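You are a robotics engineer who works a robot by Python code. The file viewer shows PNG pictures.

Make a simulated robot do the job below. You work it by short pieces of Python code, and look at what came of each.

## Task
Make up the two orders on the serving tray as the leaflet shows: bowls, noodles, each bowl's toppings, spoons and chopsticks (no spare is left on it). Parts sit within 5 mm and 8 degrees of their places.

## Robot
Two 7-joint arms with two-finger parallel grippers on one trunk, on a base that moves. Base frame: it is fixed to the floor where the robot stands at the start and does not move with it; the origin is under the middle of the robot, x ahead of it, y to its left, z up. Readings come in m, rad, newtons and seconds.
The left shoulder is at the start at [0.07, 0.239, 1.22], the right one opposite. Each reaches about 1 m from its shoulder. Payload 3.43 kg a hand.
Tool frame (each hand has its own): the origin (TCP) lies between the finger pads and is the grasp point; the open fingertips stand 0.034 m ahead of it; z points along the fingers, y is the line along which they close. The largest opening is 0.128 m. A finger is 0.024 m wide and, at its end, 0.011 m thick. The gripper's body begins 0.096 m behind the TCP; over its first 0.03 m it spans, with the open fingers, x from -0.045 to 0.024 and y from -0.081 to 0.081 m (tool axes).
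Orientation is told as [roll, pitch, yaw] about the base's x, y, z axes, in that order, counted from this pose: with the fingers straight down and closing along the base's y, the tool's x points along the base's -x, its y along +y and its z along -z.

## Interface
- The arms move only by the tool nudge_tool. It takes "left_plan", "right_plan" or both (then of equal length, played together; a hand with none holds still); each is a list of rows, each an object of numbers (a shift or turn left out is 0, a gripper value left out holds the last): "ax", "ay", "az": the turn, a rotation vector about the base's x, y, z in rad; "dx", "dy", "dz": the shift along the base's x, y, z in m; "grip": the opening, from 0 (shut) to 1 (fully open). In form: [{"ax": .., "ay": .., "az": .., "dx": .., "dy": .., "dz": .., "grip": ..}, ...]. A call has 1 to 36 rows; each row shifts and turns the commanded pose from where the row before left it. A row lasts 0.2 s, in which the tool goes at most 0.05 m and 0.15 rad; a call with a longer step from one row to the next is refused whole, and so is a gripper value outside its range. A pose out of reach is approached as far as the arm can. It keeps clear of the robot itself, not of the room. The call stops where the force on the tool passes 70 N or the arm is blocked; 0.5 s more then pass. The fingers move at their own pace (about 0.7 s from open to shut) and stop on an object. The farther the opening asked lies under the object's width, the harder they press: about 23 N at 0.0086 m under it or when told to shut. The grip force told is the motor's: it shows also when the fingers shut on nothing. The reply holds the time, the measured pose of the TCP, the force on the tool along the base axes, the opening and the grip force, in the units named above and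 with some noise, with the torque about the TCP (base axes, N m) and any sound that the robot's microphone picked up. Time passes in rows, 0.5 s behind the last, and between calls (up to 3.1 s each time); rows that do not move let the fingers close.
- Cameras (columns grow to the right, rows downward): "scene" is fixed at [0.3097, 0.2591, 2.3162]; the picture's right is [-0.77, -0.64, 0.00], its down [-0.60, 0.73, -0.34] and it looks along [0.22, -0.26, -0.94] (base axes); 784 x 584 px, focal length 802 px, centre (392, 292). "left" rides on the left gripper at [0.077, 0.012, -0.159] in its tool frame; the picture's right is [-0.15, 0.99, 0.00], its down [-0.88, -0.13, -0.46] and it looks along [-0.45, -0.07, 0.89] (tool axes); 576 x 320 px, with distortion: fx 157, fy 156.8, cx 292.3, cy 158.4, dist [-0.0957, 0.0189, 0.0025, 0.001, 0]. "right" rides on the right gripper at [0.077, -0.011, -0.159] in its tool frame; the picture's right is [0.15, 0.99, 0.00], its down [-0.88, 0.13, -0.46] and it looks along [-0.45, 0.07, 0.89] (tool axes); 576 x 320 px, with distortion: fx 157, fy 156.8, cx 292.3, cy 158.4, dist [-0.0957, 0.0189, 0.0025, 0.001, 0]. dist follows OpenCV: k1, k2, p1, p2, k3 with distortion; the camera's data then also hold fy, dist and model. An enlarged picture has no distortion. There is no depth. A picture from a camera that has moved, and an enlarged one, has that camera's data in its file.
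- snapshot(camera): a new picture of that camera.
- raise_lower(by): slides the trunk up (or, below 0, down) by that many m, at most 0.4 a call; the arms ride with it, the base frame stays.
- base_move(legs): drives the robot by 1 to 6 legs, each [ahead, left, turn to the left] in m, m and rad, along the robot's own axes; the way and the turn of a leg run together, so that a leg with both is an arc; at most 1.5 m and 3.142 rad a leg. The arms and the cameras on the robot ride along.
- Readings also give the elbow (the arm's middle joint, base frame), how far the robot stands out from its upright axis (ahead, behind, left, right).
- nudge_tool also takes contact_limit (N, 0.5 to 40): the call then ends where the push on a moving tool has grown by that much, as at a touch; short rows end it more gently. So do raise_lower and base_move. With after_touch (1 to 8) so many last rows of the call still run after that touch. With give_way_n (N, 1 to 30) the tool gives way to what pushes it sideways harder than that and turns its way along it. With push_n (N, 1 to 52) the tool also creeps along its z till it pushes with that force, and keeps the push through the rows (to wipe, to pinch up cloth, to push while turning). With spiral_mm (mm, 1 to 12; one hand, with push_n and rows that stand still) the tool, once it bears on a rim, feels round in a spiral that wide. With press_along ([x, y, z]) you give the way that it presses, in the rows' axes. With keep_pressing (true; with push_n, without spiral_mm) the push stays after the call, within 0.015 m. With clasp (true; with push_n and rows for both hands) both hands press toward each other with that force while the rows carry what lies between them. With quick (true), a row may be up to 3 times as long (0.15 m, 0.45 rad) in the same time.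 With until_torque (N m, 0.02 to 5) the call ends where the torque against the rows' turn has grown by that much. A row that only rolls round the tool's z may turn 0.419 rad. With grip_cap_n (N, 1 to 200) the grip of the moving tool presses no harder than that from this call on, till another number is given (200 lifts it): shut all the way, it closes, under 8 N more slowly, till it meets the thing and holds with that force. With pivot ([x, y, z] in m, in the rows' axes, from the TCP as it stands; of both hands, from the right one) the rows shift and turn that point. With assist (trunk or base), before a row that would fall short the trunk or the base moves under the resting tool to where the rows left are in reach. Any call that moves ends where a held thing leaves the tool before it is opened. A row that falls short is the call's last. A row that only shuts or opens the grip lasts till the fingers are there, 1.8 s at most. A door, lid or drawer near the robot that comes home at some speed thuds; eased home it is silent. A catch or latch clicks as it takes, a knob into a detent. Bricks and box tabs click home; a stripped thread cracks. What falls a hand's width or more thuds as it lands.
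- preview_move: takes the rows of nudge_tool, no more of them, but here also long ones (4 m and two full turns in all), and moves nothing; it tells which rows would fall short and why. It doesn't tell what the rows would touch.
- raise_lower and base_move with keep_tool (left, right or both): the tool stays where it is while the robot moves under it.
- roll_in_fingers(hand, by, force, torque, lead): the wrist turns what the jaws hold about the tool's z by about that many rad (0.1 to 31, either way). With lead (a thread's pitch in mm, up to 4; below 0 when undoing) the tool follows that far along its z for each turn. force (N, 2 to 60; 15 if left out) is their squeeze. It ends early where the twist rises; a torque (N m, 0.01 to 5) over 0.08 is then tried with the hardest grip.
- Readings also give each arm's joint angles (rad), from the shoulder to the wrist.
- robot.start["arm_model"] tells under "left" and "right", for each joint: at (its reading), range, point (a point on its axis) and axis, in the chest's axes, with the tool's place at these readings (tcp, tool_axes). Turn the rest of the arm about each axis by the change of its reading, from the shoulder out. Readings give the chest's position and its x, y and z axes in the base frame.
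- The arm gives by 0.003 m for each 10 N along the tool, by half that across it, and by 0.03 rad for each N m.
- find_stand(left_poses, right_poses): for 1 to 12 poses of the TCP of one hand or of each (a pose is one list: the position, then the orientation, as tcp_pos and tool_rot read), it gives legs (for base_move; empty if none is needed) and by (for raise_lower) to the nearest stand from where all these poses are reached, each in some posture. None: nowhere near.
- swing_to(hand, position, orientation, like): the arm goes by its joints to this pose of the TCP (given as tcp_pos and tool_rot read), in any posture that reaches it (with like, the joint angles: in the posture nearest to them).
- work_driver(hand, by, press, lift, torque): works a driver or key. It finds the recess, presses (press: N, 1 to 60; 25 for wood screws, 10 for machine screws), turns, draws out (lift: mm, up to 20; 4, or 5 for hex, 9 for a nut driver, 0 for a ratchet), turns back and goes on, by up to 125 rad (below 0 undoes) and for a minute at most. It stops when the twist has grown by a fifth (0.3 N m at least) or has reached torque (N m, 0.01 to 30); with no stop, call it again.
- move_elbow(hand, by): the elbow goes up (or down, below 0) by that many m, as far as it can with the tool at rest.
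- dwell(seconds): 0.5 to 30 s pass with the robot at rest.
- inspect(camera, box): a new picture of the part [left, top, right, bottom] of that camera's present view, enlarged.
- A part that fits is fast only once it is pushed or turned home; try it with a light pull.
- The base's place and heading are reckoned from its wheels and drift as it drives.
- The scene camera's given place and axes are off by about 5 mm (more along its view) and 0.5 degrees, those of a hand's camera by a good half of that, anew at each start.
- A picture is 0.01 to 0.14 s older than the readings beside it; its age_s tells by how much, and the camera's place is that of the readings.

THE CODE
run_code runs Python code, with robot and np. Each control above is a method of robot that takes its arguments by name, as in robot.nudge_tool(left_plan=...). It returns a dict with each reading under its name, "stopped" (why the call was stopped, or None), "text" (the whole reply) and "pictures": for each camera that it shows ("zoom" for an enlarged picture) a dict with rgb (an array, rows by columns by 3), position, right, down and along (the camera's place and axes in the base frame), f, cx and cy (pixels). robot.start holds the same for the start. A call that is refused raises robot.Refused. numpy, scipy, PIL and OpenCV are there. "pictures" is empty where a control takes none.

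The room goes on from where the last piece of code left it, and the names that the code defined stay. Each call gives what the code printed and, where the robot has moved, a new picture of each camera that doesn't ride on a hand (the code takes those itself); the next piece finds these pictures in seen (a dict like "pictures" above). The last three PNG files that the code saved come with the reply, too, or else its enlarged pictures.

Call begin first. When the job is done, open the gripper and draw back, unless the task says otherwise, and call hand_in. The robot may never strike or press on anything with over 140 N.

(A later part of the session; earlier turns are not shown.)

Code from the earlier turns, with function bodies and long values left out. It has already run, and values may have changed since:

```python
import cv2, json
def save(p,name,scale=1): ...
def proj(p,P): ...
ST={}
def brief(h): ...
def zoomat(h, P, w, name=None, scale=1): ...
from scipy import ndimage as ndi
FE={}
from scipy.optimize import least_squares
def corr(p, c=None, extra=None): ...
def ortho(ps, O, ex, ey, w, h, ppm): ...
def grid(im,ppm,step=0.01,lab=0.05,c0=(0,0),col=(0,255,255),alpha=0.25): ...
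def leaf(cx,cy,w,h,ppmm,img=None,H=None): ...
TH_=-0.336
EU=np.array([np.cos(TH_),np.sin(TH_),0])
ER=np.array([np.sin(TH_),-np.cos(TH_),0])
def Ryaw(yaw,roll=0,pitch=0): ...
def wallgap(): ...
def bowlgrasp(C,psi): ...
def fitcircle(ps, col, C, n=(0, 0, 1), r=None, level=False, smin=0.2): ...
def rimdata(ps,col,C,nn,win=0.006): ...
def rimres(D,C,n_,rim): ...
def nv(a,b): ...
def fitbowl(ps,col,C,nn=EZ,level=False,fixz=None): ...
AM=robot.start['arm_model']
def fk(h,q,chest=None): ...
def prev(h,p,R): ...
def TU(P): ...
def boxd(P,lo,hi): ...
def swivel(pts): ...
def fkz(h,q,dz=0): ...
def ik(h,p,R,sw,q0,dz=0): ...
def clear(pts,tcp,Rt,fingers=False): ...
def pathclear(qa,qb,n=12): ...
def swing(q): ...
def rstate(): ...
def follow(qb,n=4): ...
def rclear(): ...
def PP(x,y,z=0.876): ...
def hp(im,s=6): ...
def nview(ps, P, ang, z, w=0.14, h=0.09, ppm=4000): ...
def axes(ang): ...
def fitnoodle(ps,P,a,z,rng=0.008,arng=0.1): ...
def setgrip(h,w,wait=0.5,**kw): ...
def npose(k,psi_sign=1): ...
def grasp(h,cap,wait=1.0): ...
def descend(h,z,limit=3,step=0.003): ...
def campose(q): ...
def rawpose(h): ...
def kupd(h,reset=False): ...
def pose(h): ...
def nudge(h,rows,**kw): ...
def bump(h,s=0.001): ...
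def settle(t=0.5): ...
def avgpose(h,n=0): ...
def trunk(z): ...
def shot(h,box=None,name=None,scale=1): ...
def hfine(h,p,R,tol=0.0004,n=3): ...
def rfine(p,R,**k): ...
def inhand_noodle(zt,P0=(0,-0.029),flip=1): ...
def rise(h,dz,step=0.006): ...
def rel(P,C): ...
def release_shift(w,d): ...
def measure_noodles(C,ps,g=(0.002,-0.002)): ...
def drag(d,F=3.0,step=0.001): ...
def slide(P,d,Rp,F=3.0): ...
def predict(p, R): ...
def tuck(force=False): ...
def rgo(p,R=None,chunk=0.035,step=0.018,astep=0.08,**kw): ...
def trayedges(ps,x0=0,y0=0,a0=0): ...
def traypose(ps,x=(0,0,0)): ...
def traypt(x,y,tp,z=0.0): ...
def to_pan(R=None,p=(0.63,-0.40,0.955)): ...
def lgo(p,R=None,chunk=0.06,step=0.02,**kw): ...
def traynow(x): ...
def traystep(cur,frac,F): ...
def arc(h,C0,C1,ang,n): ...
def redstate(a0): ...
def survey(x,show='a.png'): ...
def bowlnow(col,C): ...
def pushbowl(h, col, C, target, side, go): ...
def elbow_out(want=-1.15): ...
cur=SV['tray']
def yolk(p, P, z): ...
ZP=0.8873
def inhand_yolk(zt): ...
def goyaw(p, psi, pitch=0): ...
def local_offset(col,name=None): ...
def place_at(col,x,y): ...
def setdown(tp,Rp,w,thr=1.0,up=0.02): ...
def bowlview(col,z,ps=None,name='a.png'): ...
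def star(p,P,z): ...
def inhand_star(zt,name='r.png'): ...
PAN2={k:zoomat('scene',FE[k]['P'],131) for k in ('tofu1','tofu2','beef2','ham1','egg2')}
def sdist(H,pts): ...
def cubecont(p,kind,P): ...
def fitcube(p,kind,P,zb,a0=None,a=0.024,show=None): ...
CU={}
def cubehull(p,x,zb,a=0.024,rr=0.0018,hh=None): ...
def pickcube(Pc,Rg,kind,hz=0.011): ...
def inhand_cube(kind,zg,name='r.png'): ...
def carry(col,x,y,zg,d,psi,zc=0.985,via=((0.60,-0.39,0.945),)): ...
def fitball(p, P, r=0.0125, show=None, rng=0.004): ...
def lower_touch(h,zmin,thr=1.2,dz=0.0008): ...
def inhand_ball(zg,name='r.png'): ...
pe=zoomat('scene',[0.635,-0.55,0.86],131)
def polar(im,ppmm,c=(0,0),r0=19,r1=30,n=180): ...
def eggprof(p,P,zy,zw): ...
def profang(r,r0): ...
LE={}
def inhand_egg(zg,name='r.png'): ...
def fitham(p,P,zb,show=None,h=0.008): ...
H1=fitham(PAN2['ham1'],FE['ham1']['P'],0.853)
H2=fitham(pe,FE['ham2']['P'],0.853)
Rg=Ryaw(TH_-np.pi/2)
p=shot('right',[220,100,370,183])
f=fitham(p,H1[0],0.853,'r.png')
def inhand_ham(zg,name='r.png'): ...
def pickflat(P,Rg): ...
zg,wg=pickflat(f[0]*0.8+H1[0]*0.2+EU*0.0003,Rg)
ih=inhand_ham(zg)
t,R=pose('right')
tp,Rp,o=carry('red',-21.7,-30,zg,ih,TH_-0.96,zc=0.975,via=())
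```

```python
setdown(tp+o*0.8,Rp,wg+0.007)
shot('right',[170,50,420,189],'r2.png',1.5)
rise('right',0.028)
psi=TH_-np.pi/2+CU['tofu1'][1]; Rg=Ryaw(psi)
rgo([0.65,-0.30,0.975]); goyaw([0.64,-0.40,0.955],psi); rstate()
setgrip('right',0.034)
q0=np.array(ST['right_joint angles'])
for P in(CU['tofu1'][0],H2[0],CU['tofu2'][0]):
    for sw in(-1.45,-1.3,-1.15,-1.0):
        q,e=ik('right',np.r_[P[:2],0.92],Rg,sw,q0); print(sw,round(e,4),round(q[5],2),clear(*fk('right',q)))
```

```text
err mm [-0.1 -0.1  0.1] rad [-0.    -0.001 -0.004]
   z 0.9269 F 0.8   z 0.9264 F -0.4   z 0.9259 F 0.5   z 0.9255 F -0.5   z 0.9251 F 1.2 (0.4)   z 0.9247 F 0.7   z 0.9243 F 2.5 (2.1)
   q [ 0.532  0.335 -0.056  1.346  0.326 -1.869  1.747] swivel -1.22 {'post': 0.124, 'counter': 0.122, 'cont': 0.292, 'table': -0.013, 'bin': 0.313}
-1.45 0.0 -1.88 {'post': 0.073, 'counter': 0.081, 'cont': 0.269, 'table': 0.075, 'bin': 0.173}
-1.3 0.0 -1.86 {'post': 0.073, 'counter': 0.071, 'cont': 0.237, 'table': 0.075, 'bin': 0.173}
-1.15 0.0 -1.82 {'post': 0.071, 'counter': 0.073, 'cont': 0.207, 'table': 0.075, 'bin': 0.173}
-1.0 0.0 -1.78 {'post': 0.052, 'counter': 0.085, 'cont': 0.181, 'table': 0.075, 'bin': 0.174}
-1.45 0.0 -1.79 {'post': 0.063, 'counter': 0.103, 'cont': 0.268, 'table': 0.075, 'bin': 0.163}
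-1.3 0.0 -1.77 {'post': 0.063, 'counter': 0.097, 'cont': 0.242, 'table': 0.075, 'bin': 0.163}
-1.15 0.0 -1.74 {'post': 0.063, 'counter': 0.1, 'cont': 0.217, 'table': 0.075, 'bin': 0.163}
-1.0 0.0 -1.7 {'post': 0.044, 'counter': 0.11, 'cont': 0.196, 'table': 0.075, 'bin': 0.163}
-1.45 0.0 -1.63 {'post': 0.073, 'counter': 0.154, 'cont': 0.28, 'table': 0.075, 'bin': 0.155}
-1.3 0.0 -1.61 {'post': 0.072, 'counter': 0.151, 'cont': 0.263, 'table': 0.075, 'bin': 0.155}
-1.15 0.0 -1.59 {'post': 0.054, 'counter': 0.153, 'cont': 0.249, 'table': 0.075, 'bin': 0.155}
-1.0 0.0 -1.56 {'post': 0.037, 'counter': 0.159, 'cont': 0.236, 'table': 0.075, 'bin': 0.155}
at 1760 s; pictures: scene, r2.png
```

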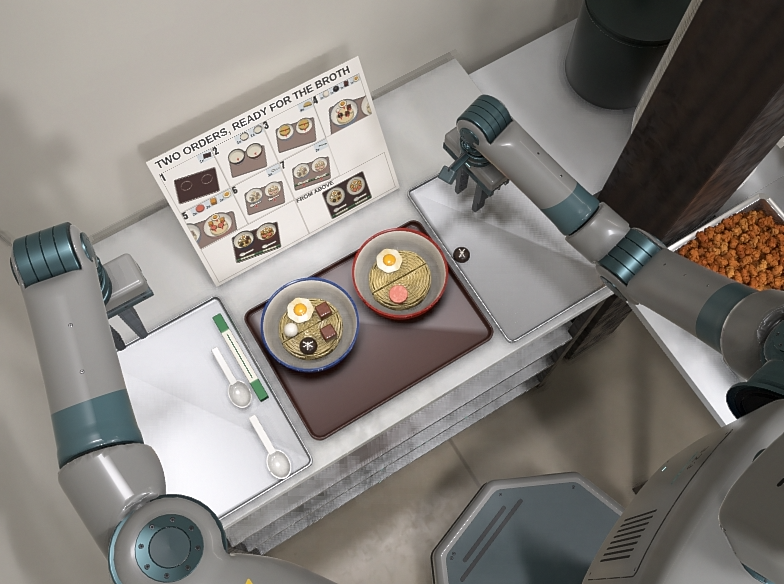

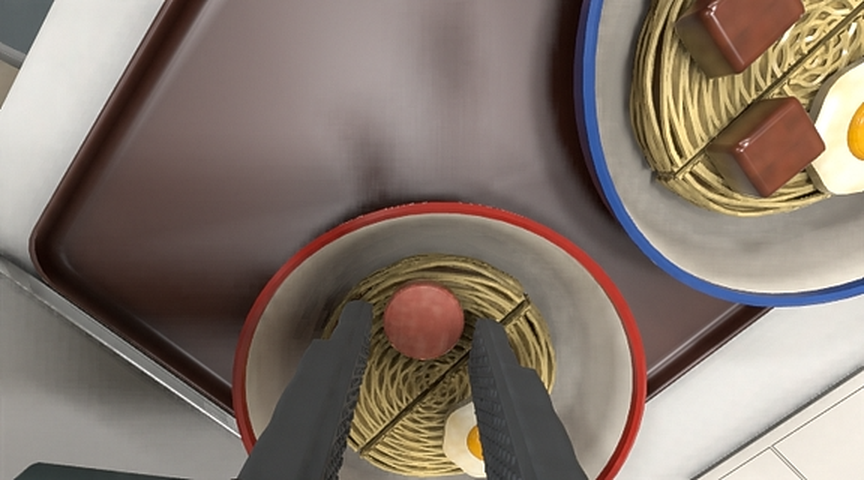

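```python
pz=zoomat('scene',place_at('red',0,0)+[0,0,0.9],125); P=place_at('red',-21.7,-30); f=fitham(pz,P,0.8905); print('ham',rel(f[0],P),f[1:])
Pc=CU['tofu1'][0]
rgo([0.59,-0.46,0.935],Rg); rstate(); rgo(np.r_[Pc[:2],0.922],Rg,chunk=0.025); rstate(); rfine(np.r_[Pc[:2],0.918],Rg)
p=shot('right',[220,100,370,183]); f=fitcube(p,'tofu',Pc,0.853,TH_+CU['tofu1'][1],a=0.0235,show='r.png'); print(f,rel(f[0],Pc))
```

```text
ham [-0.1  0.1] (np.float64(17.21), 0.23)
   q [ 0.407  0.417  0.037  1.421  0.382 -1.847  1.684] swivel -1.16 {'post': 0.094, 'counter': 0.088, 'cont': 0.24, 'table': -0.015, 'bin': 0.251}
   q [ 0.286  0.515  0.119  1.452  0.468 -1.803  1.611] swivel -1.05 {'post': 0.059, 'counter': 0.078, 'cont': 0.187, 'table': -0.015, 'bin': 0.174}
  err mm [ 0.3 -0.1  0.3] rad [-0.001  0.    -0.001]
(array([ 0.5383, -0.5241,  0.853 ]), 0.146, 0.16, 0.2) [ 0.2 -0.1]
at 1769 s; pictures: scene, r.png
```

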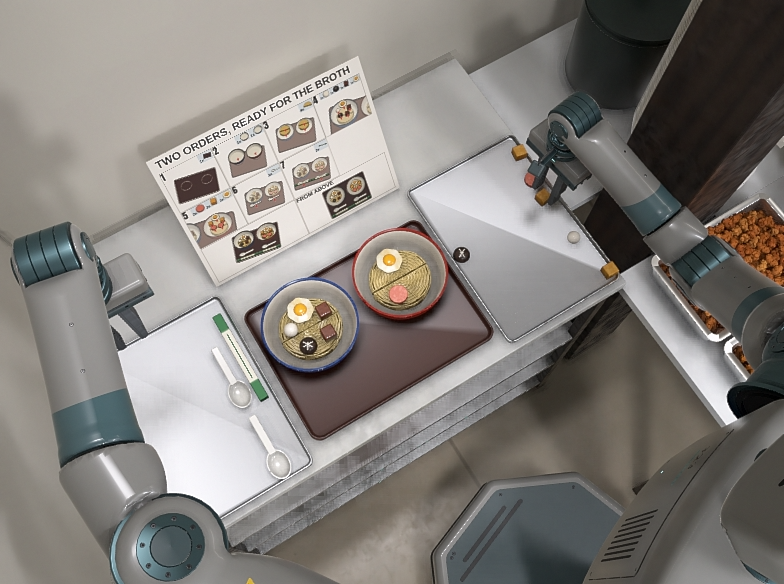

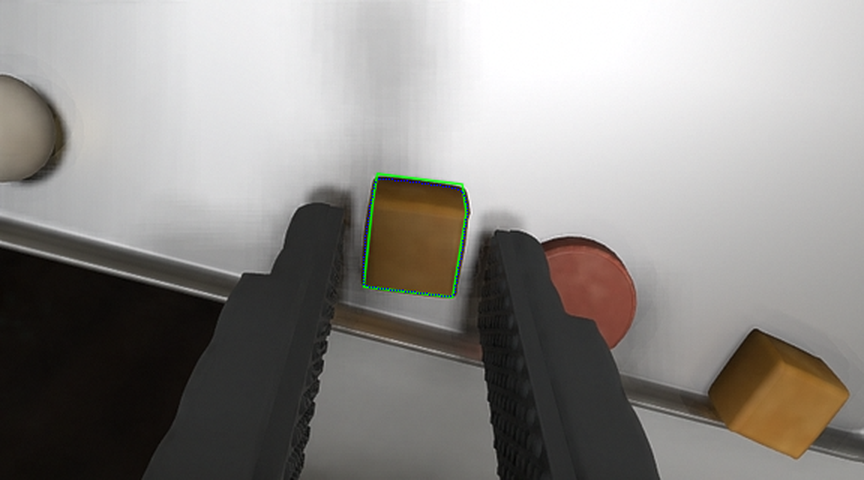

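```python
Rg=Ryaw(TH_-np.pi/2+0.138)
zg,wg=pickcube(f[0]+EU*0.0003,Rg,'tofu',0.012); ih=inhand_cube('tofu',zg)
assert 0.021<wg<0.026 and np.abs(ih[0][:2]).max()<0.003
rise('right',0.012)
rgo([0.59,-0.46,0.935]); rgo([0.64,-0.40,0.96]); elbow_out(-1.1)
tp,Rp,o=carry('red',-35.2,11.4,zg,ih[0],TH_-np.pi/2+cur[2]-ih[1]*0.5,via=()); ih2=inhand_cube('tofu',zg,'r2.png')
```

```text
err mm [-0.1 -0.3 -0.1] rad [-0.001  0.001  0.004]
  err mm [ 0.1  0.2 -0.2] rad [ 0.001 -0.002 -0.001]
  grip 0.0236 6.8 [0.4, -0.5, 1.1]
right t 1775.7 pos [ 0.5393 -0.5244  0.9119] rot [-0.001 -0.002 -1.766] F [-0.6, 0.6, 1.0] T [0.0, 0.0, 0.02] open 0.0236 gf 6.5 
   elbow [0.2039, -0.4532, 1.1085] q [0.283, 0.51, 0.113, 1.431, 0.459, -1.78, 1.597] stop None
in hand [ 0.1  0.5 46.3] 0.011 (0.21, 0.27)
   q [ 0.545  0.405 -0.154  1.356  0.438 -1.854  1.824] swivel -1.10 {'post': 0.099, 'counter': 0.12, 'cont': 0.271, 'table': -0.006, 'bin': 0.301}
   q [ 0.625  0.321 -0.154  1.319  0.368 -1.899  1.979] swivel -1.19 {'post': 0.136, 'counter': 0.148, 'cont': 0.314, 'table': 0.018, 'bin': 0.327}
   q [ 0.637  0.063 -0.305  1.356  0.243 -1.941  2.211] swivel -1.32 {'post': 0.251, 'counter': 0.218, 'cont': 0.423, 'table': 0.02, 'bin': 0.432}
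  err mm [-0.   0.  -0.1] rad [-0.002  0.    -0.002]
  bowl [ 1.7 -0.1] (array([83]), np.float64(0.095))
   far [ 1.3 -0.7] 0.36
   near [ 1.3 -0. ] 0.35
  offset [ 1.7 -0.1]
in hand [ 0.4  0.6 46.3] 0.039 (0.63, 2.11)
at 1794 s; pictures: scene, r.png, r2.png
```

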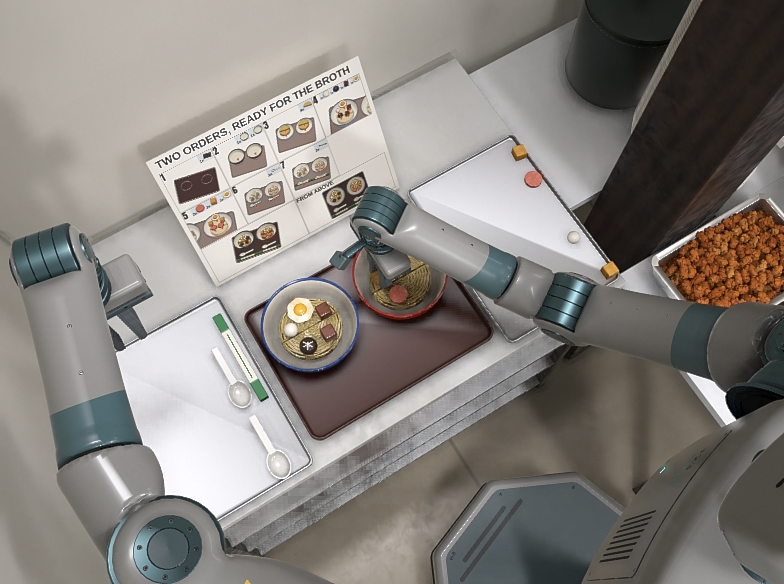

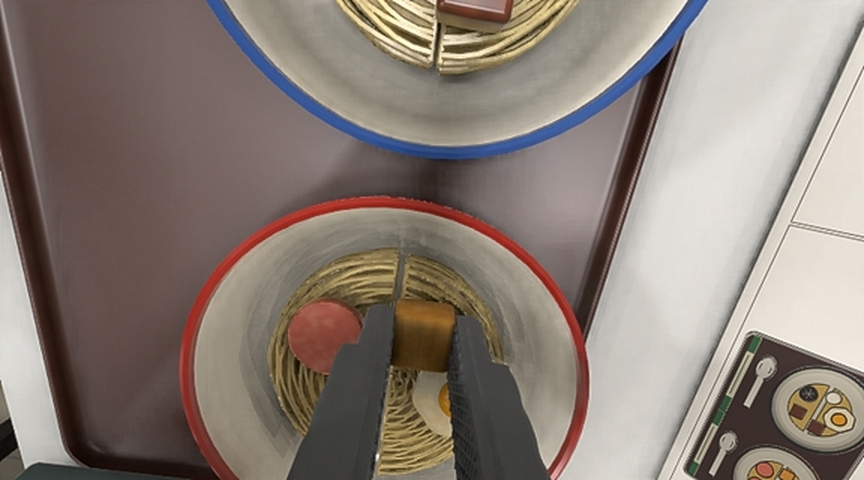

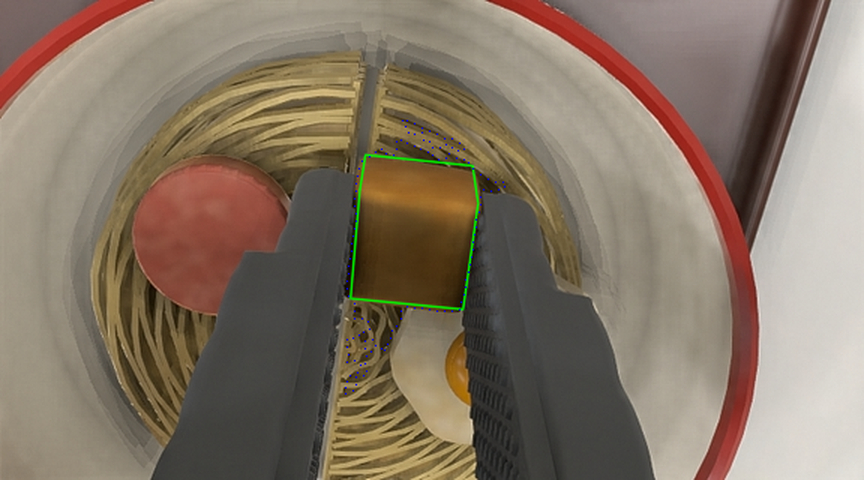

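```python
setdown(tp+o*0.55,Rp,wg+0.006)
shot('right',[170,50,420,189],'r2.png',1.5)
rise('right',0.025)
Rg=Ryaw(TH_-np.pi/2)
rgo([0.65,-0.30,0.98]); goyaw([0.64,-0.40,0.955],TH_-np.pi/2); rstate()
pz=zoomat('scene',place_at('red',0,0)+[0,0,0.9],125); bowlview('red',0.9145,pz)
setgrip('right',0.045)
Pc=H2[0]
rgo([0.61,-0.48,0.935],Rg); rstate(); rgo(np.r_[Pc[:2],0.92],Rg,chunk=0.025); rstate(); rfine(np.r_[Pc[:2],0.91],Rg)
p=shot('right',[220,100,370,183]); f=fitham(p,Pc,0.853,'r.png'); print(f,rel(f[0],Pc))
```

```text
err mm [ 0.2  0.2 -0.2] rad [0.001 0.002 0.001]
   z 0.9388 F 0.9   z 0.9382 F 0.7   z 0.9377 F 0.4   z 0.9374 F 1.0   z 0.9369 F -0.2   z 0.9366 F 0.8   z 0.9363 F 2.5 (3.3)
   q [ 0.536  0.377 -0.113  1.346  0.396 -1.85   1.925] swivel -1.15 {'post': 0.109, 'counter': 0.12, 'cont': 0.279, 'table': -0.011, 'bin': 0.305}
   q [ 0.469  0.487 -0.052  1.311  0.466 -1.78   1.826] swivel -1.06 {'post': 0.067, 'counter': 0.105, 'cont': 0.229, 'table': -0.015, 'bin': 0.236}
   q [ 0.447  0.393  0.295  1.246  0.211 -1.791  1.517] swivel -1.34 {'post': 0.064, 'counter': 0.096, 'cont': 0.248, 'table': -0.015, 'bin': 0.164}
  err mm [ 0.2 -0.1  0.3] rad [-0.     0.003 -0.001]
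(array([ 0.5787, -0.5494,  0.853 ]), np.float64(17.94), 0.1) [ 0.5 -0.7]
at 1840 s; pictures: scene, r2.png, a.png, r.png
```

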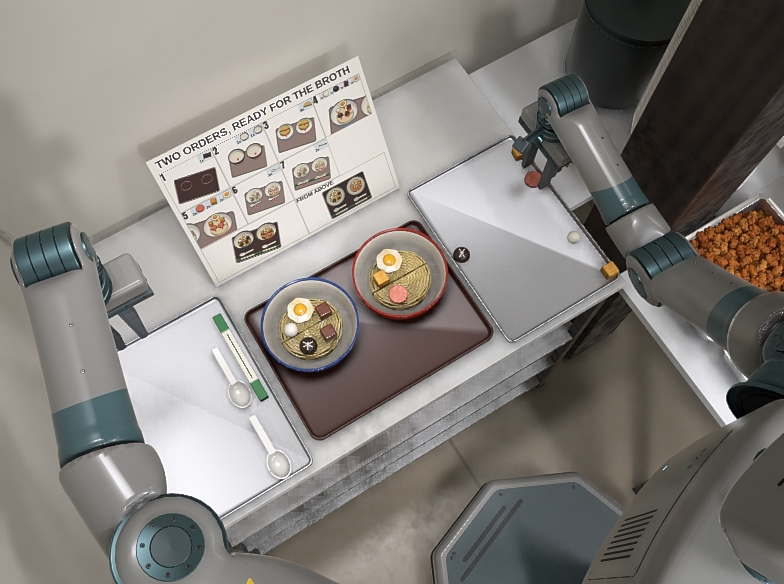

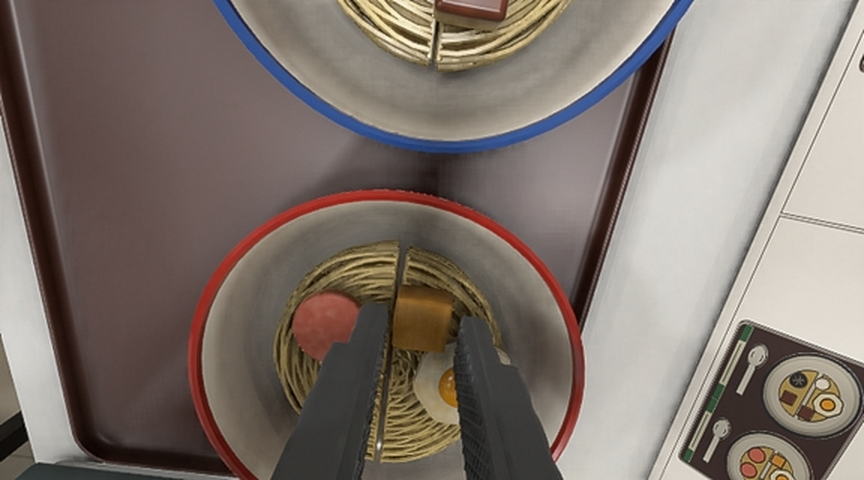

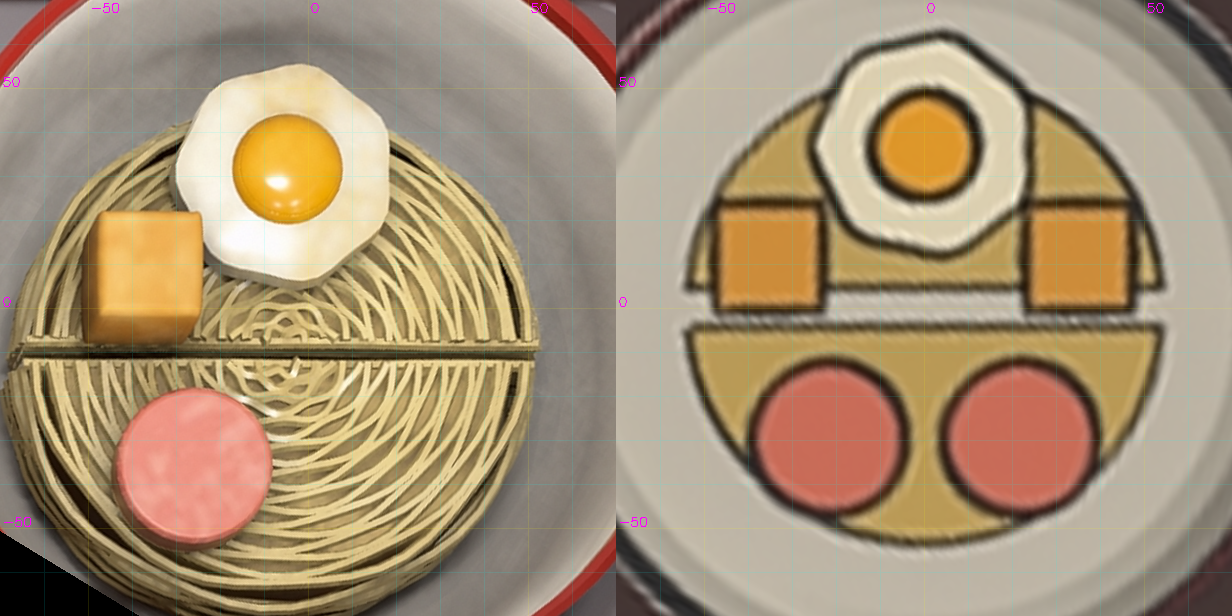

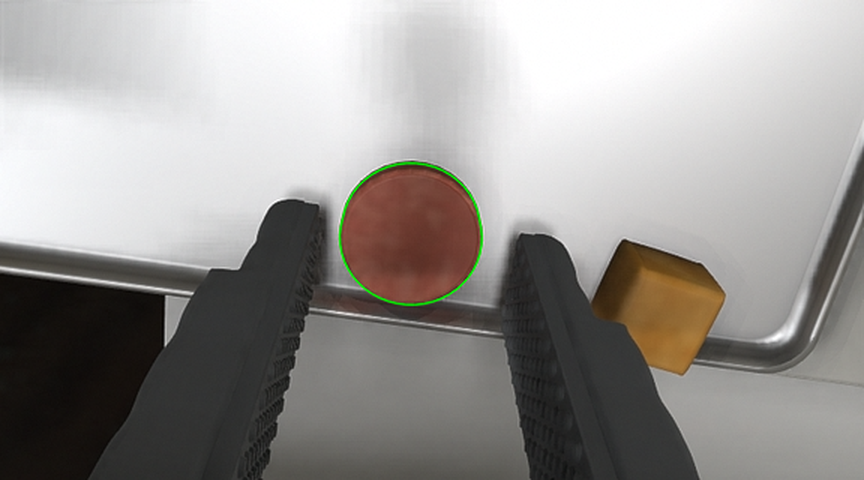

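```python
zg,wg=pickflat(f[0]*0.8+H2[0]*0.2+EU*0.0003,Rg); ih=inhand_ham(zg)
assert 0.033<wg<0.038 and np.abs(ih[:2]).max()<0.003
rise('right',0.015)
rgo([0.61,-0.48,0.94]); rgo([0.645,-0.40,0.96]); rstate(); elbow_out(-1.1)
tp,Rp,o=carry('red',21.7,-30,zg,ih,TH_-2.06,zc=0.975,via=()); ih2=inhand_ham(zg,'r2.png')
```

```text
err mm [-0.1  0.2 -0.2] rad [ 0.002 -0.    -0.001]
  err mm [-0.1 -0.2  0. ] rad [ 0.001 -0.001  0.002]
  grip 0.0352 6.5 [-0.5, 0.4, 0.5]
right t 1847.6 pos [ 0.5784 -0.5505  0.9092] rot [-0.003 -0.002 -1.911] F [0.5, 0.0, 0.0] T [-0.04, -0.01, 0.02] open 0.0352 gf 6.1 
   elbow [0.2684, -0.4098, 1.1139] q [0.445, 0.387, 0.297, 1.222, 0.204, -1.765, 1.508] stop None
in hand [ 0.2  0.5 35.4] (np.float64(17.92), 0.13)
   q [ 0.56   0.185  0.171  1.326  0.065 -1.911  1.689] swivel -1.50 {'post': 0.181, 'counter': 0.153, 'cont': 0.348, 'table': -0.008, 'bin': 0.329}
   q [ 0.557  0.375 -0.124  1.326  0.396 -1.855  1.934] swivel -1.15 {'post': 0.111, 'counter': 0.126, 'cont': 0.283, 'table': -0.007, 'bin': 0.307}
   q [ 0.614  0.253 -0.052  1.292  0.251 -1.901  2.372] swivel -1.31 {'post': 0.162, 'counter': 0.157, 'cont': 0.337, 'table': 0.009, 'bin': 0.351}
   q [ 0.487  0.12  -0.236  1.585  0.241 -2.021  2.665] swivel -1.33 {'post': 0.22, 'counter': 0.16, 'cont': 0.375, 'table': 0.008, 'bin': 0.422}
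  err mm [-0.2 -0.1  0.1] rad [ 0.001  0.002 -0.001]
  bowl [ 0.8 -0.6] (array([134]), np.float64(0.299))
   far [ 0.3 -1. ] 0.44
   near [ 0.3 -0.7] 0.36
  offset [ 0.8 -0.6]
in hand [-0.3  0.5 35.4] (np.float64(17.62), 0.16)
at 1867 s; pictures: scene, r.png, r2.png
```

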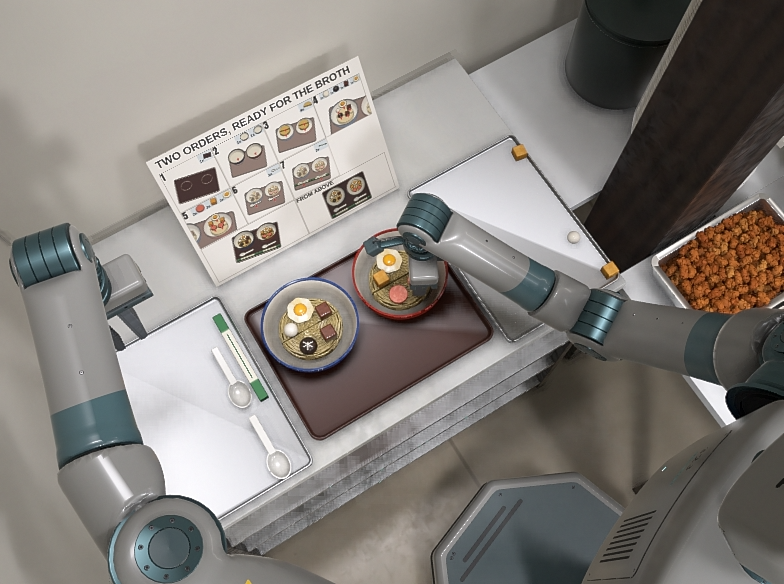

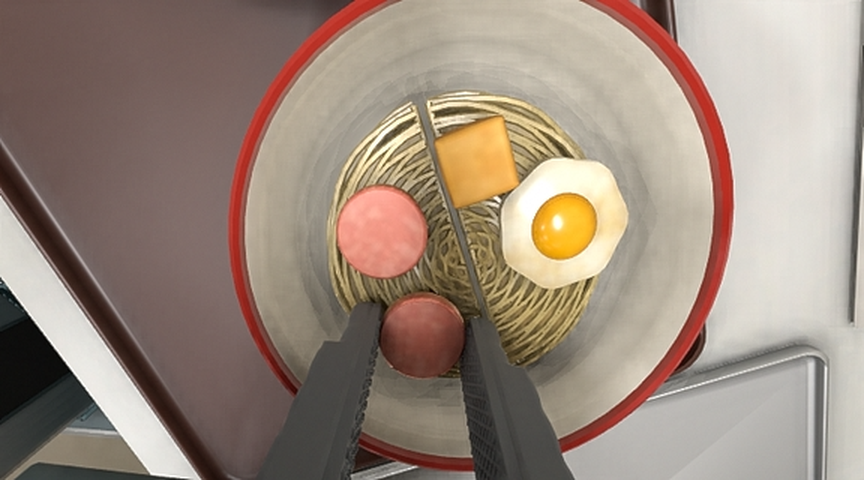

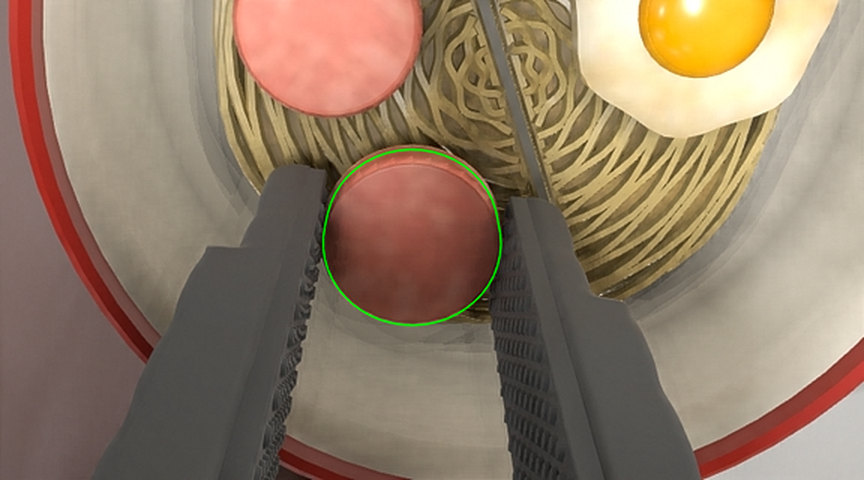

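```python
setdown(tp+o*0.8,Rp,wg+0.007)
shot('right',[170,50,420,189],'r2.png',1.5)
rise('right',0.026)
psi=TH_-np.pi/2+CU['tofu2'][1]; Rg=Ryaw(psi)
rgo([0.64,-0.29,0.975]); goyaw([0.645,-0.40,0.955],psi); rstate()
pz=zoomat('scene',place_at('red',0,0)+[0,0,0.9],125)
for x in(-21.7,21.7): P=place_at('red',x,-30); f=fitham(pz,P,0.8905); print('ham',rel(f[0],P),f[1:])
setgrip('right',0.034)
Pc=CU['tofu2'][0]
rgo([0.645,-0.49,0.935],Rg); rstate(); rgo(np.r_[Pc[:2],0.922],Rg,chunk=0.025); rstate(); rfine(np.r_[Pc[:2],0.918],Rg)
p=shot('right',[220,100,370,183]); f=fitcube(p,'tofu',Pc,0.853,TH_+CU['tofu2'][1],a=0.0235,show='r.png'); print(f,rel(f[0],Pc))
```

```text
err mm [-0.   0.3 -0.2] rad [-0.001 -0.001 -0.001]
   z 0.9276 F 0.3   z 0.9272 F 0.7   z 0.9266 F 0.7   z 0.9262 F 0.1   z 0.9257 F 0.9   z 0.9252 F 0.4   z 0.9248 F 0.7   z 0.9245 F 3.0 (3.5)
   q [ 0.559  0.407 -0.173  1.321  0.452 -1.829  2.129] swivel -1.09 {'post': 0.099, 'counter': 0.124, 'cont': 0.273, 'table': -0.01, 'bin': 0.3}
ham [0.5 1. ] (np.float64(17.34), 0.24)
ham [0.5 2. ] (np.float64(17.25), 0.3)
   q [ 0.583  0.34   0.166  1.136  0.194 -1.77   1.78 ] swivel -1.37 {'post': 0.116, 'counter': 0.133, 'cont': 0.292, 'table': -0.015, 'bin': 0.24}
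   q [ 0.639  0.449  0.204  0.915  0.225 -1.641  1.648] swivel -1.32 {'post': 0.072, 'counter': 0.146, 'cont': 0.262, 'table': -0.015, 'bin': 0.155}
  err mm [-0.3  0.2 -0.1] rad [ 0.003 -0.002 -0.   ]
(array([ 0.6365, -0.5762,  0.853 ]), -0.205, -0.08, 0.33) [-0.5 -0.7]
at 1914 s; pictures: scene, r2.png, r.png
```

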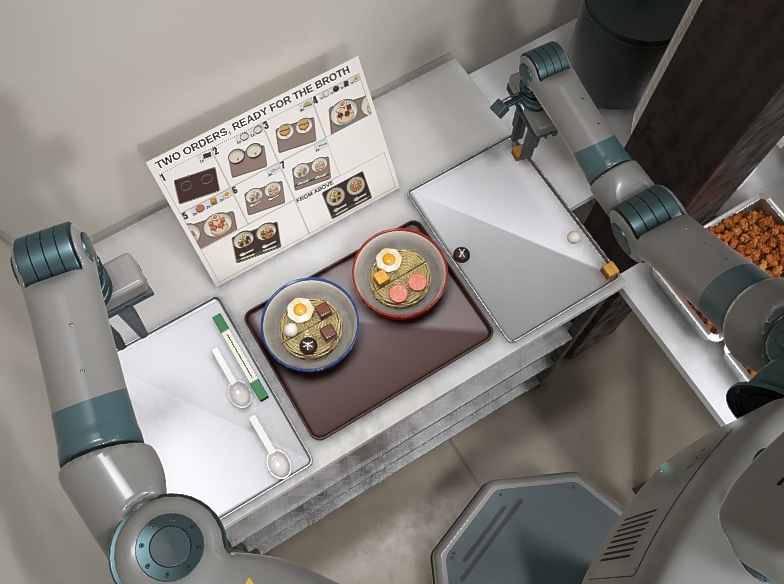

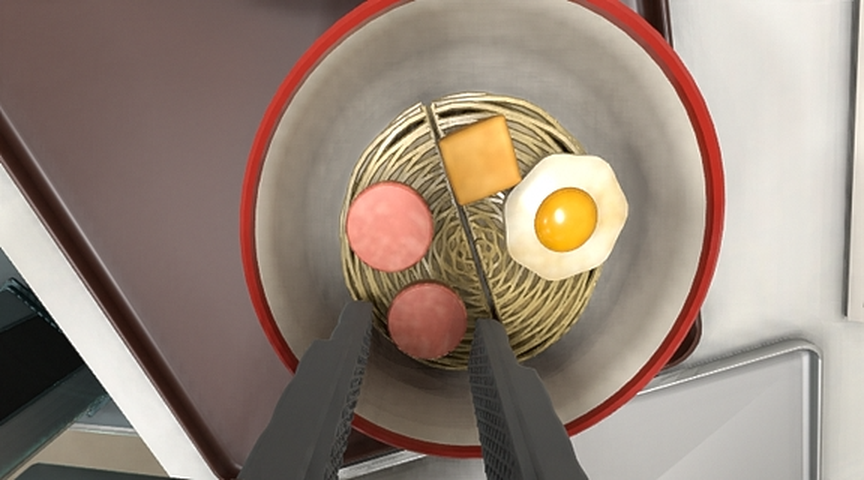

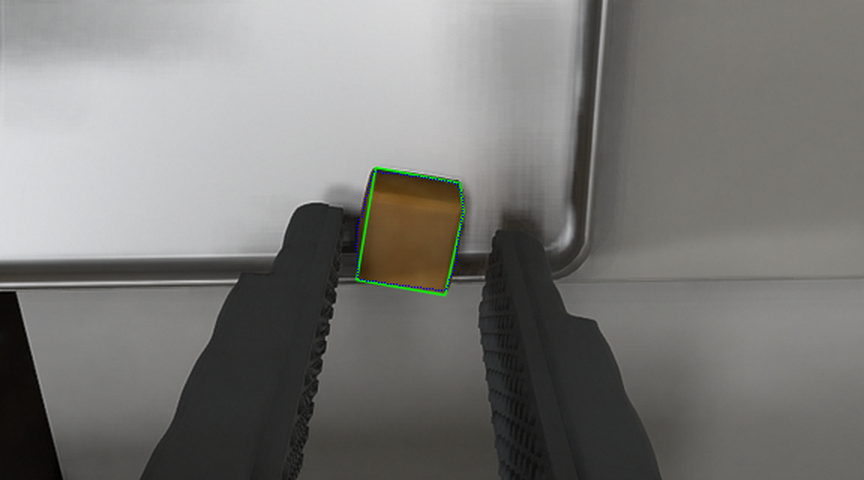

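```python
Rg=Ryaw(TH_-np.pi/2-0.18)
zg,wg=pickcube(f[0]+EU*0.0002,Rg,'tofu',0.012); ih=inhand_cube('tofu',zg); rise('right',0.012)
zoomat('scene',pose('right')[0]-[0,0,0.035],100,'a.png')
```

```text
err mm [0.1 0.3 0. ] rad [-0.     0.001 -0.   ]
  err mm [ 0.3  0.1 -0. ] rad [-0.     0.001  0.   ]
  grip 0.0236 6.6 [0.6, -0.2, 0.0]
right t 1921.3 pos [ 0.6367 -0.5749  0.9108] rot [-0.003  0.001 -2.088] F [0.6, 0.1, 0.2] T [0.0, 0.01, -0.02] open 0.0236 gf 6.6 
   elbow [0.3295, -0.428, 1.1699] q [0.648, 0.44, 0.206, 0.876, 0.215, -1.614, 1.658] stop None
in hand [-0.9  0.5 46.2] -0.023 (-0.07, 0.17)
at 1922 s; pictures: scene, r.png, a.png
```

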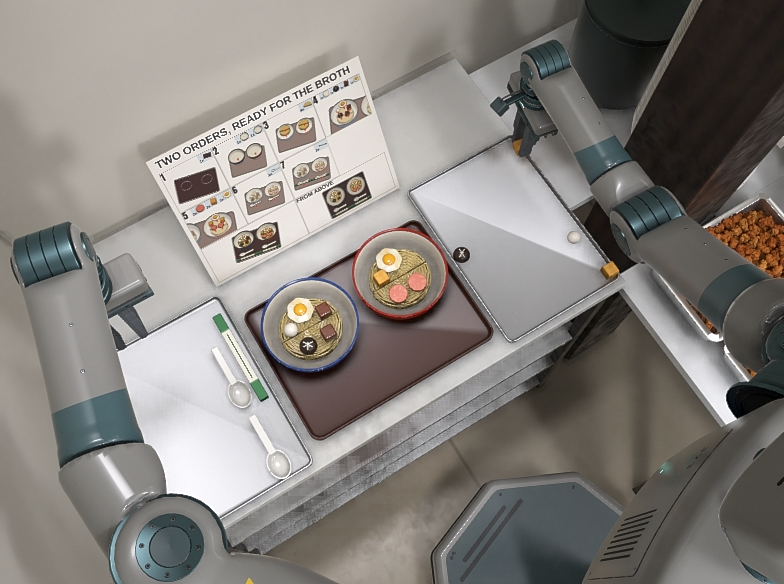

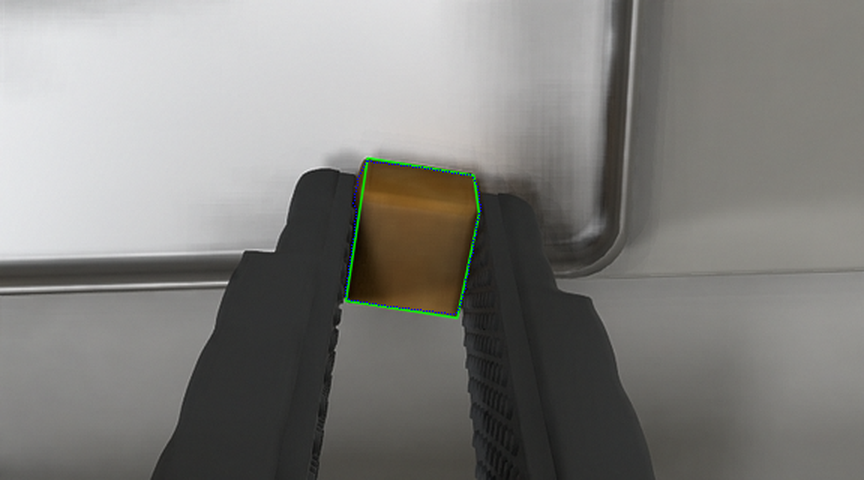

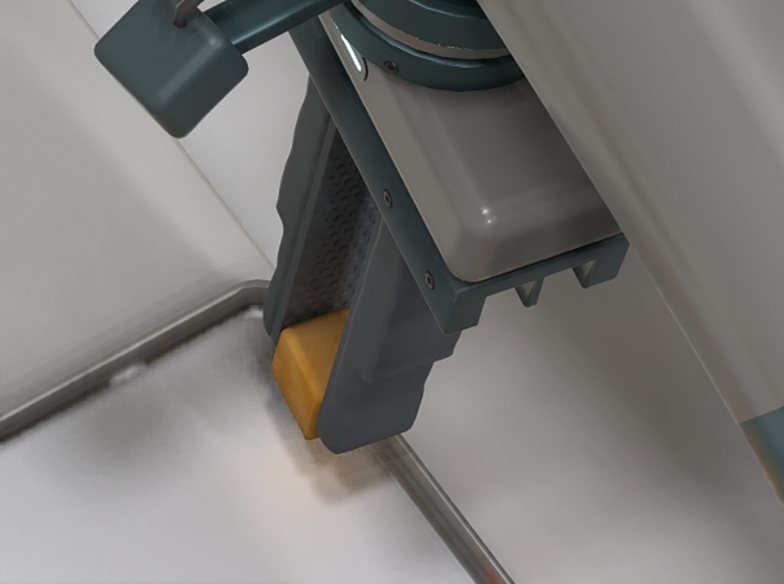

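```python
rgo([0.645,-0.49,0.94]); rgo([0.65,-0.40,0.96]); rstate(); elbow_out(-1.1)
tp,Rp,o=carry('red',35.2,11.4,zg,ih[0],TH_-np.pi/2+cur[2]+0.008,via=()); shot('right',[230,110,360,182],'r2.png',1.5)
```

```text
q [ 0.565  0.216  0.127  1.311  0.12  -1.899  1.901] swivel -1.45 {'post': 0.168, 'counter': 0.148, 'cont': 0.337, 'table': -0.006, 'bin': 0.327}
   q [ 0.569  0.4   -0.161  1.309  0.438 -1.834  2.131] swivel -1.11 {'post': 0.102, 'counter': 0.128, 'cont': 0.277, 'table': -0.006, 'bin': 0.301}
   q [ 0.634  0.365 -0.236  1.316  0.449 -1.874  2.025] swivel -1.10 {'post': 0.122, 'counter': 0.148, 'cont': 0.303, 'table': 0.018, 'bin': 0.314}
   q [ 0.588  0.211 -0.316  1.47   0.374 -1.96   2.204] swivel -1.20 {'post': 0.186, 'counter': 0.161, 'cont': 0.355, 'table': 0.018, 'bin': 0.377}
  err mm [-0.1 -0.2  0.4] rad [ 0.001 -0.001 -0.001]
  bowl [ 2.2 -0.4] (array([113]), np.float64(0.119))
   far [3.  1.4] 0.25
   near [3. 2.] 0.43
  offset [ 2.2 -0.4]
at 1940 s; pictures: scene, r.png, r2.png
```

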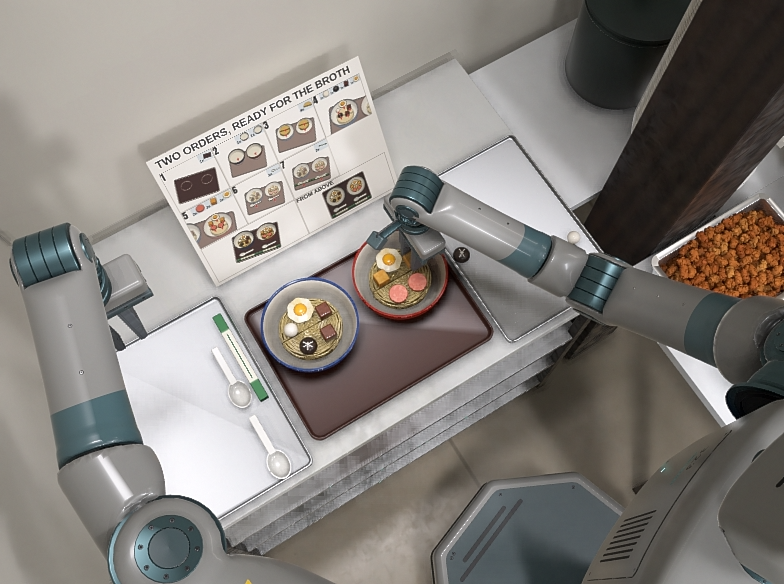

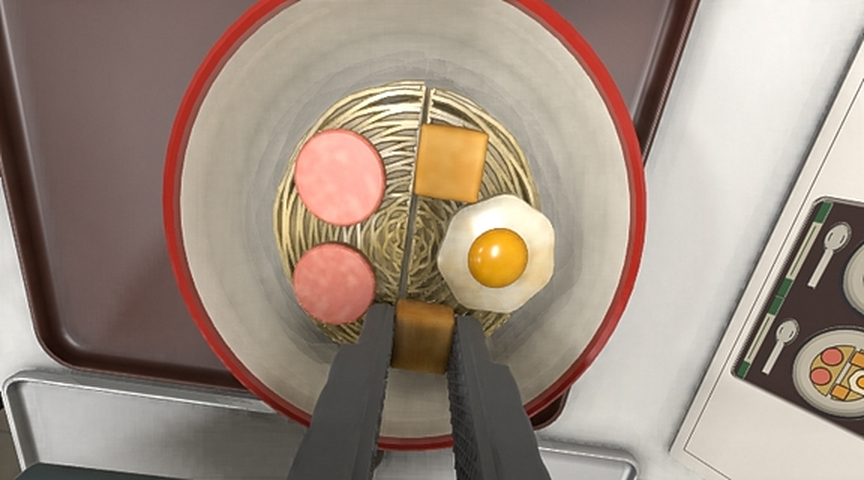

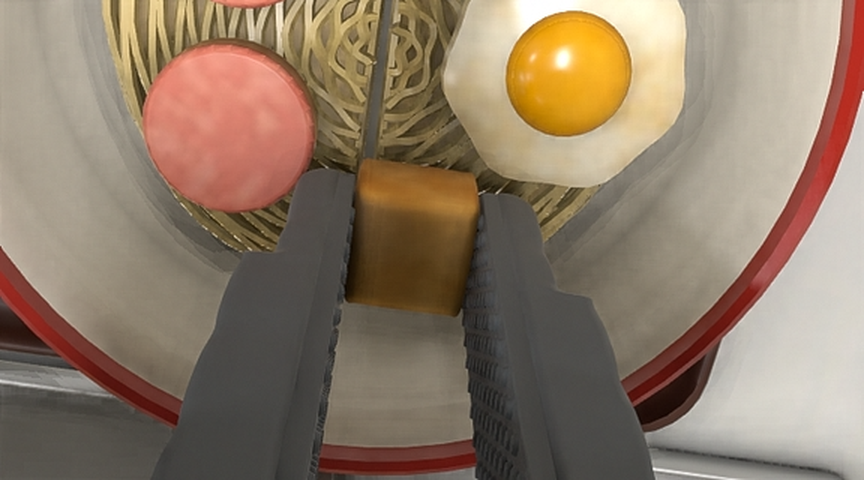

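```python
setdown(tp+o*0.7+EU*0.0003,Rp,wg+0.006)
shot('right',[170,50,420,189],'r2.png',1.5)
rise('right',0.025)
rgo([0.65,-0.31,0.98]); goyaw([0.655,-0.43,0.975],TH_-0.5); rstate()
SV=survey(cur,None)
def checktop(SV):
    out={}
    for col in('blue','red'):
        pz=SV[col+'pic']; B=np.r_[SV[col][:2],0]; ring=traypt(-98 if col=='blue' else 98,44,SV['tray']); ex,ey=axes(TH_+SV['tray'][2])
        L=[('egg',0,37)]+([('ball',-35.2,11.4),('beef',35.2,11.4),('mush',-21.7,-30),('beef',21.7,-30)] if col=='blue' else [('tofu',-35.2,11.4),('tofu',35.2,11.4),('ham',-21.7,-30),('ham',21.7,-30)])
        for k,x,y in L:
            d=ex*x/1000+ey*y/1000; P=ring+d; a=None
            try:
                if k=='egg':
                    y_,r_,aa,_=eggprof(pz,P,0.9008,0.8975); C=y_[0]; a=profang(r_,LE['blue'])
                elif k=='ball': C=fitball(pz,P+[0,0,0.903])[0]
                elif k=='mush': s_=star(pz,P,0.9045); C=s_[0]; a=round(np.degrees(s_[1]),1)
                elif k=='ham': C=fitham(pz,P,0.8905)[0]
                else: f_=fitcube(pz,k,P,0.8905,TH_,a=0.0235); C=f_[0]; a=(round(np.degrees(f_[1]),1),f_[3])
                print(col,k,(x,y),'vs tray',rel(C,P),'vs bowl',rel(C,B+d),a)
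            except Exception as e: print(col,k,'fit failed',e)
checktop(SV); bowlview('red',0.903,SV['redpic'])
```

```text
err mm [ 0.   0.3 -0.2] rad [ 0.    -0.    -0.001]
   z 0.9380 F -0.1   z 0.9372 F 0.5   z 0.9366 F 1.0   z 0.9361 F 0.1   z 0.9355 F 1.2 (1.1)
   q [ 0.611  0.494 -0.248  1.285  0.559 -1.806  0.909] swivel -0.98 {'post': 0.067, 'counter': 0.138, 'cont': 0.253, 'table': 0.009, 'bin': 0.269}
tray (array([1.3305, 0.0348, 0.0016]), {'far': 23, 'near': 50, 'left': 34, 'right': 34}, 0.2)
blue bowl vs ring [ 0.5 -0.5] (array([186]), np.float64(0.296))
    far vs ring [-0.   2.7] -0.01 0.28
    near vs ring [0.3 0. ] 0.01 0.44
red bowl vs ring [-0.2  0.2] (array([153]), np.float64(0.102))
    far vs ring [0.7 1.7] 0.025 0.26
    near vs ring [ 0.7 -1. ] 0.0 0.48
blue egg (0, 37) vs tray [-0.5  0.3] vs bowl [-1.   0.8] (np.float64(-0.75), np.float64(0.17))
blue ball (-35.2, 11.4) vs tray [ 0.3 -0.6] vs bowl [-0.2 -0.2] None
blue beef (35.2, 11.4) vs tray [1.2 1.1] vs bowl [0.7 1.6] (np.float64(0.4), 0.2)
blue mush (-21.7, -30) vs tray [-0.1 -0. ] vs bowl [-0.5  0.5] 0.0
blue beef (21.7, -30) vs tray [0.8 0.1] vs bowl [0.4 0.6] (np.float64(0.9), 0.2)
red egg (0, 37) vs tray [-1.5  0.9] vs bowl [-1.4  0.7] (np.float64(1.75), np.float64(0.19))
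red tofu (-35.2, 11.4) vs tray [ 0.4 -0.6] vs bowl [ 0.6 -0.8] (np.float64(-0.5), 0.24)
red tofu (35.2, 11.4) vs tray [ 0.4 -0.5] vs bowl [ 0.5 -0.7] (np.float64(0.8), 0.35)
red ham (-21.7, -30) vs tray [25.8 36.3] vs bowl [26.  36.1] None
red ham (21.7, -30) vs tray [-17.6  36.2] vs bowl [-17.4  36. ] None
at 1973 s; pictures: scene, r2.png, a.png
```

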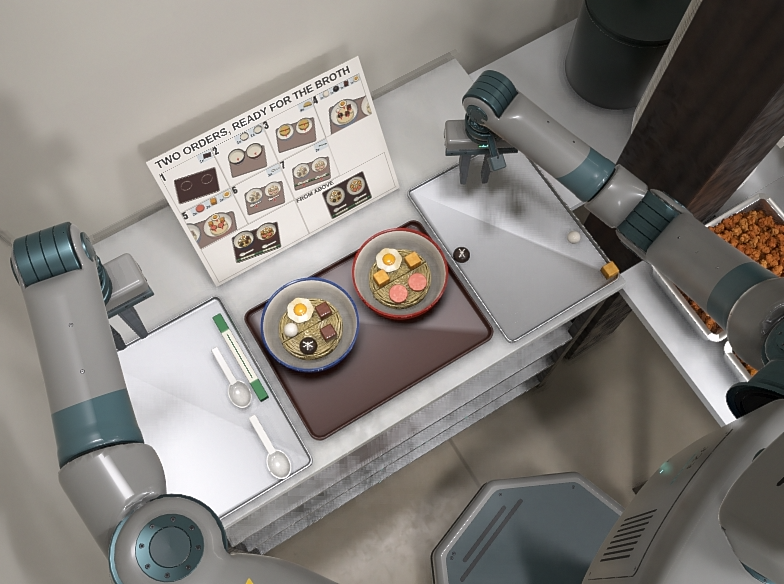

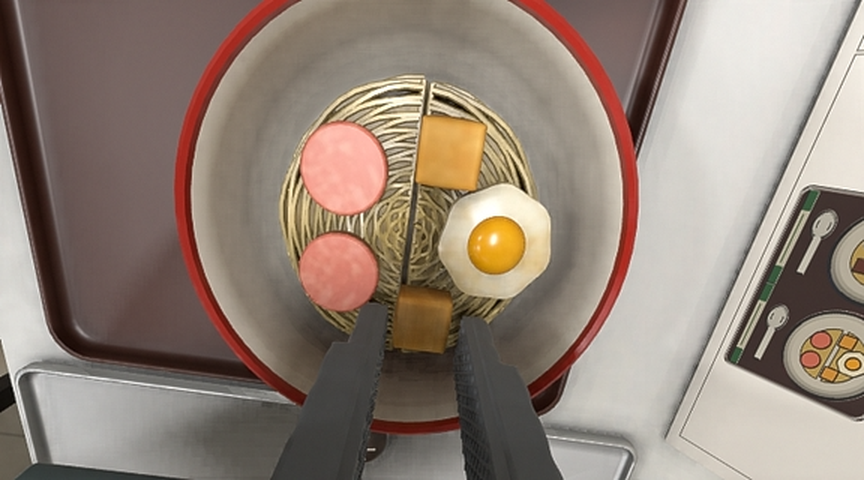

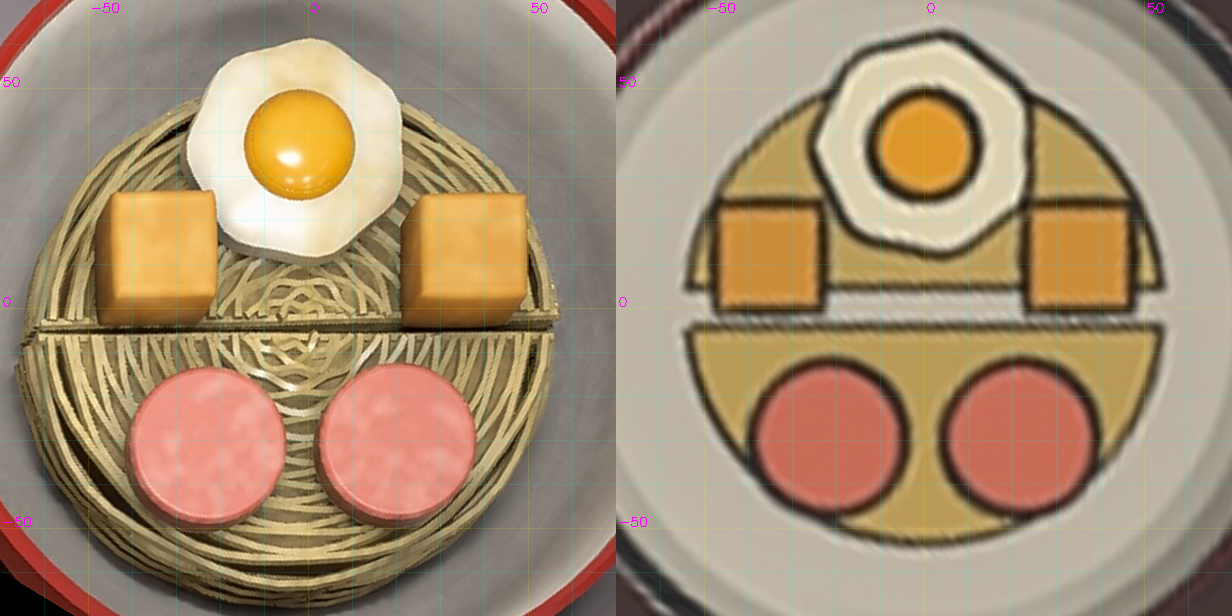

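```python
cur=SV['tray']
LP=[shot('scene',[x_,y,x_+131,y+98]) for x_,y in((175,290),(185,360),(205,410))]
OL=ER*-0.375+EU*0.63
a=grid(ortho(LP,np.r_[OL[:2],0.862],ER,EU,0.14,0.40,3000),3000,alpha=0.15); save(np.rot90(a).copy(),'a.png')
b=np.vstack([grid(leaf(X,-100,220,100,5.5),5500,c0=(X/1000,-0.1),alpha=0.15) for X in(-100,100)]); save(b,'b.png')
print(OL); brief('left')
```

```text
[0.7184 0.1463 0.    ]
left t 1973.5 pos [0.7884 0.2245 1.2912] rot [ 0.003  0.001 -0.34 ] F [0.3, 0.5, -0.5] T [0.0, -0.03, 0.0] open 0.0215 gf 0.0 
   elbow [0.4708, 0.3632, 1.5406] q [1.805, 0.361, -1.899, 0.915, 1.888, -1.51, 0.168] stop None
at 1973 s; pictures: a.png, b.png
```

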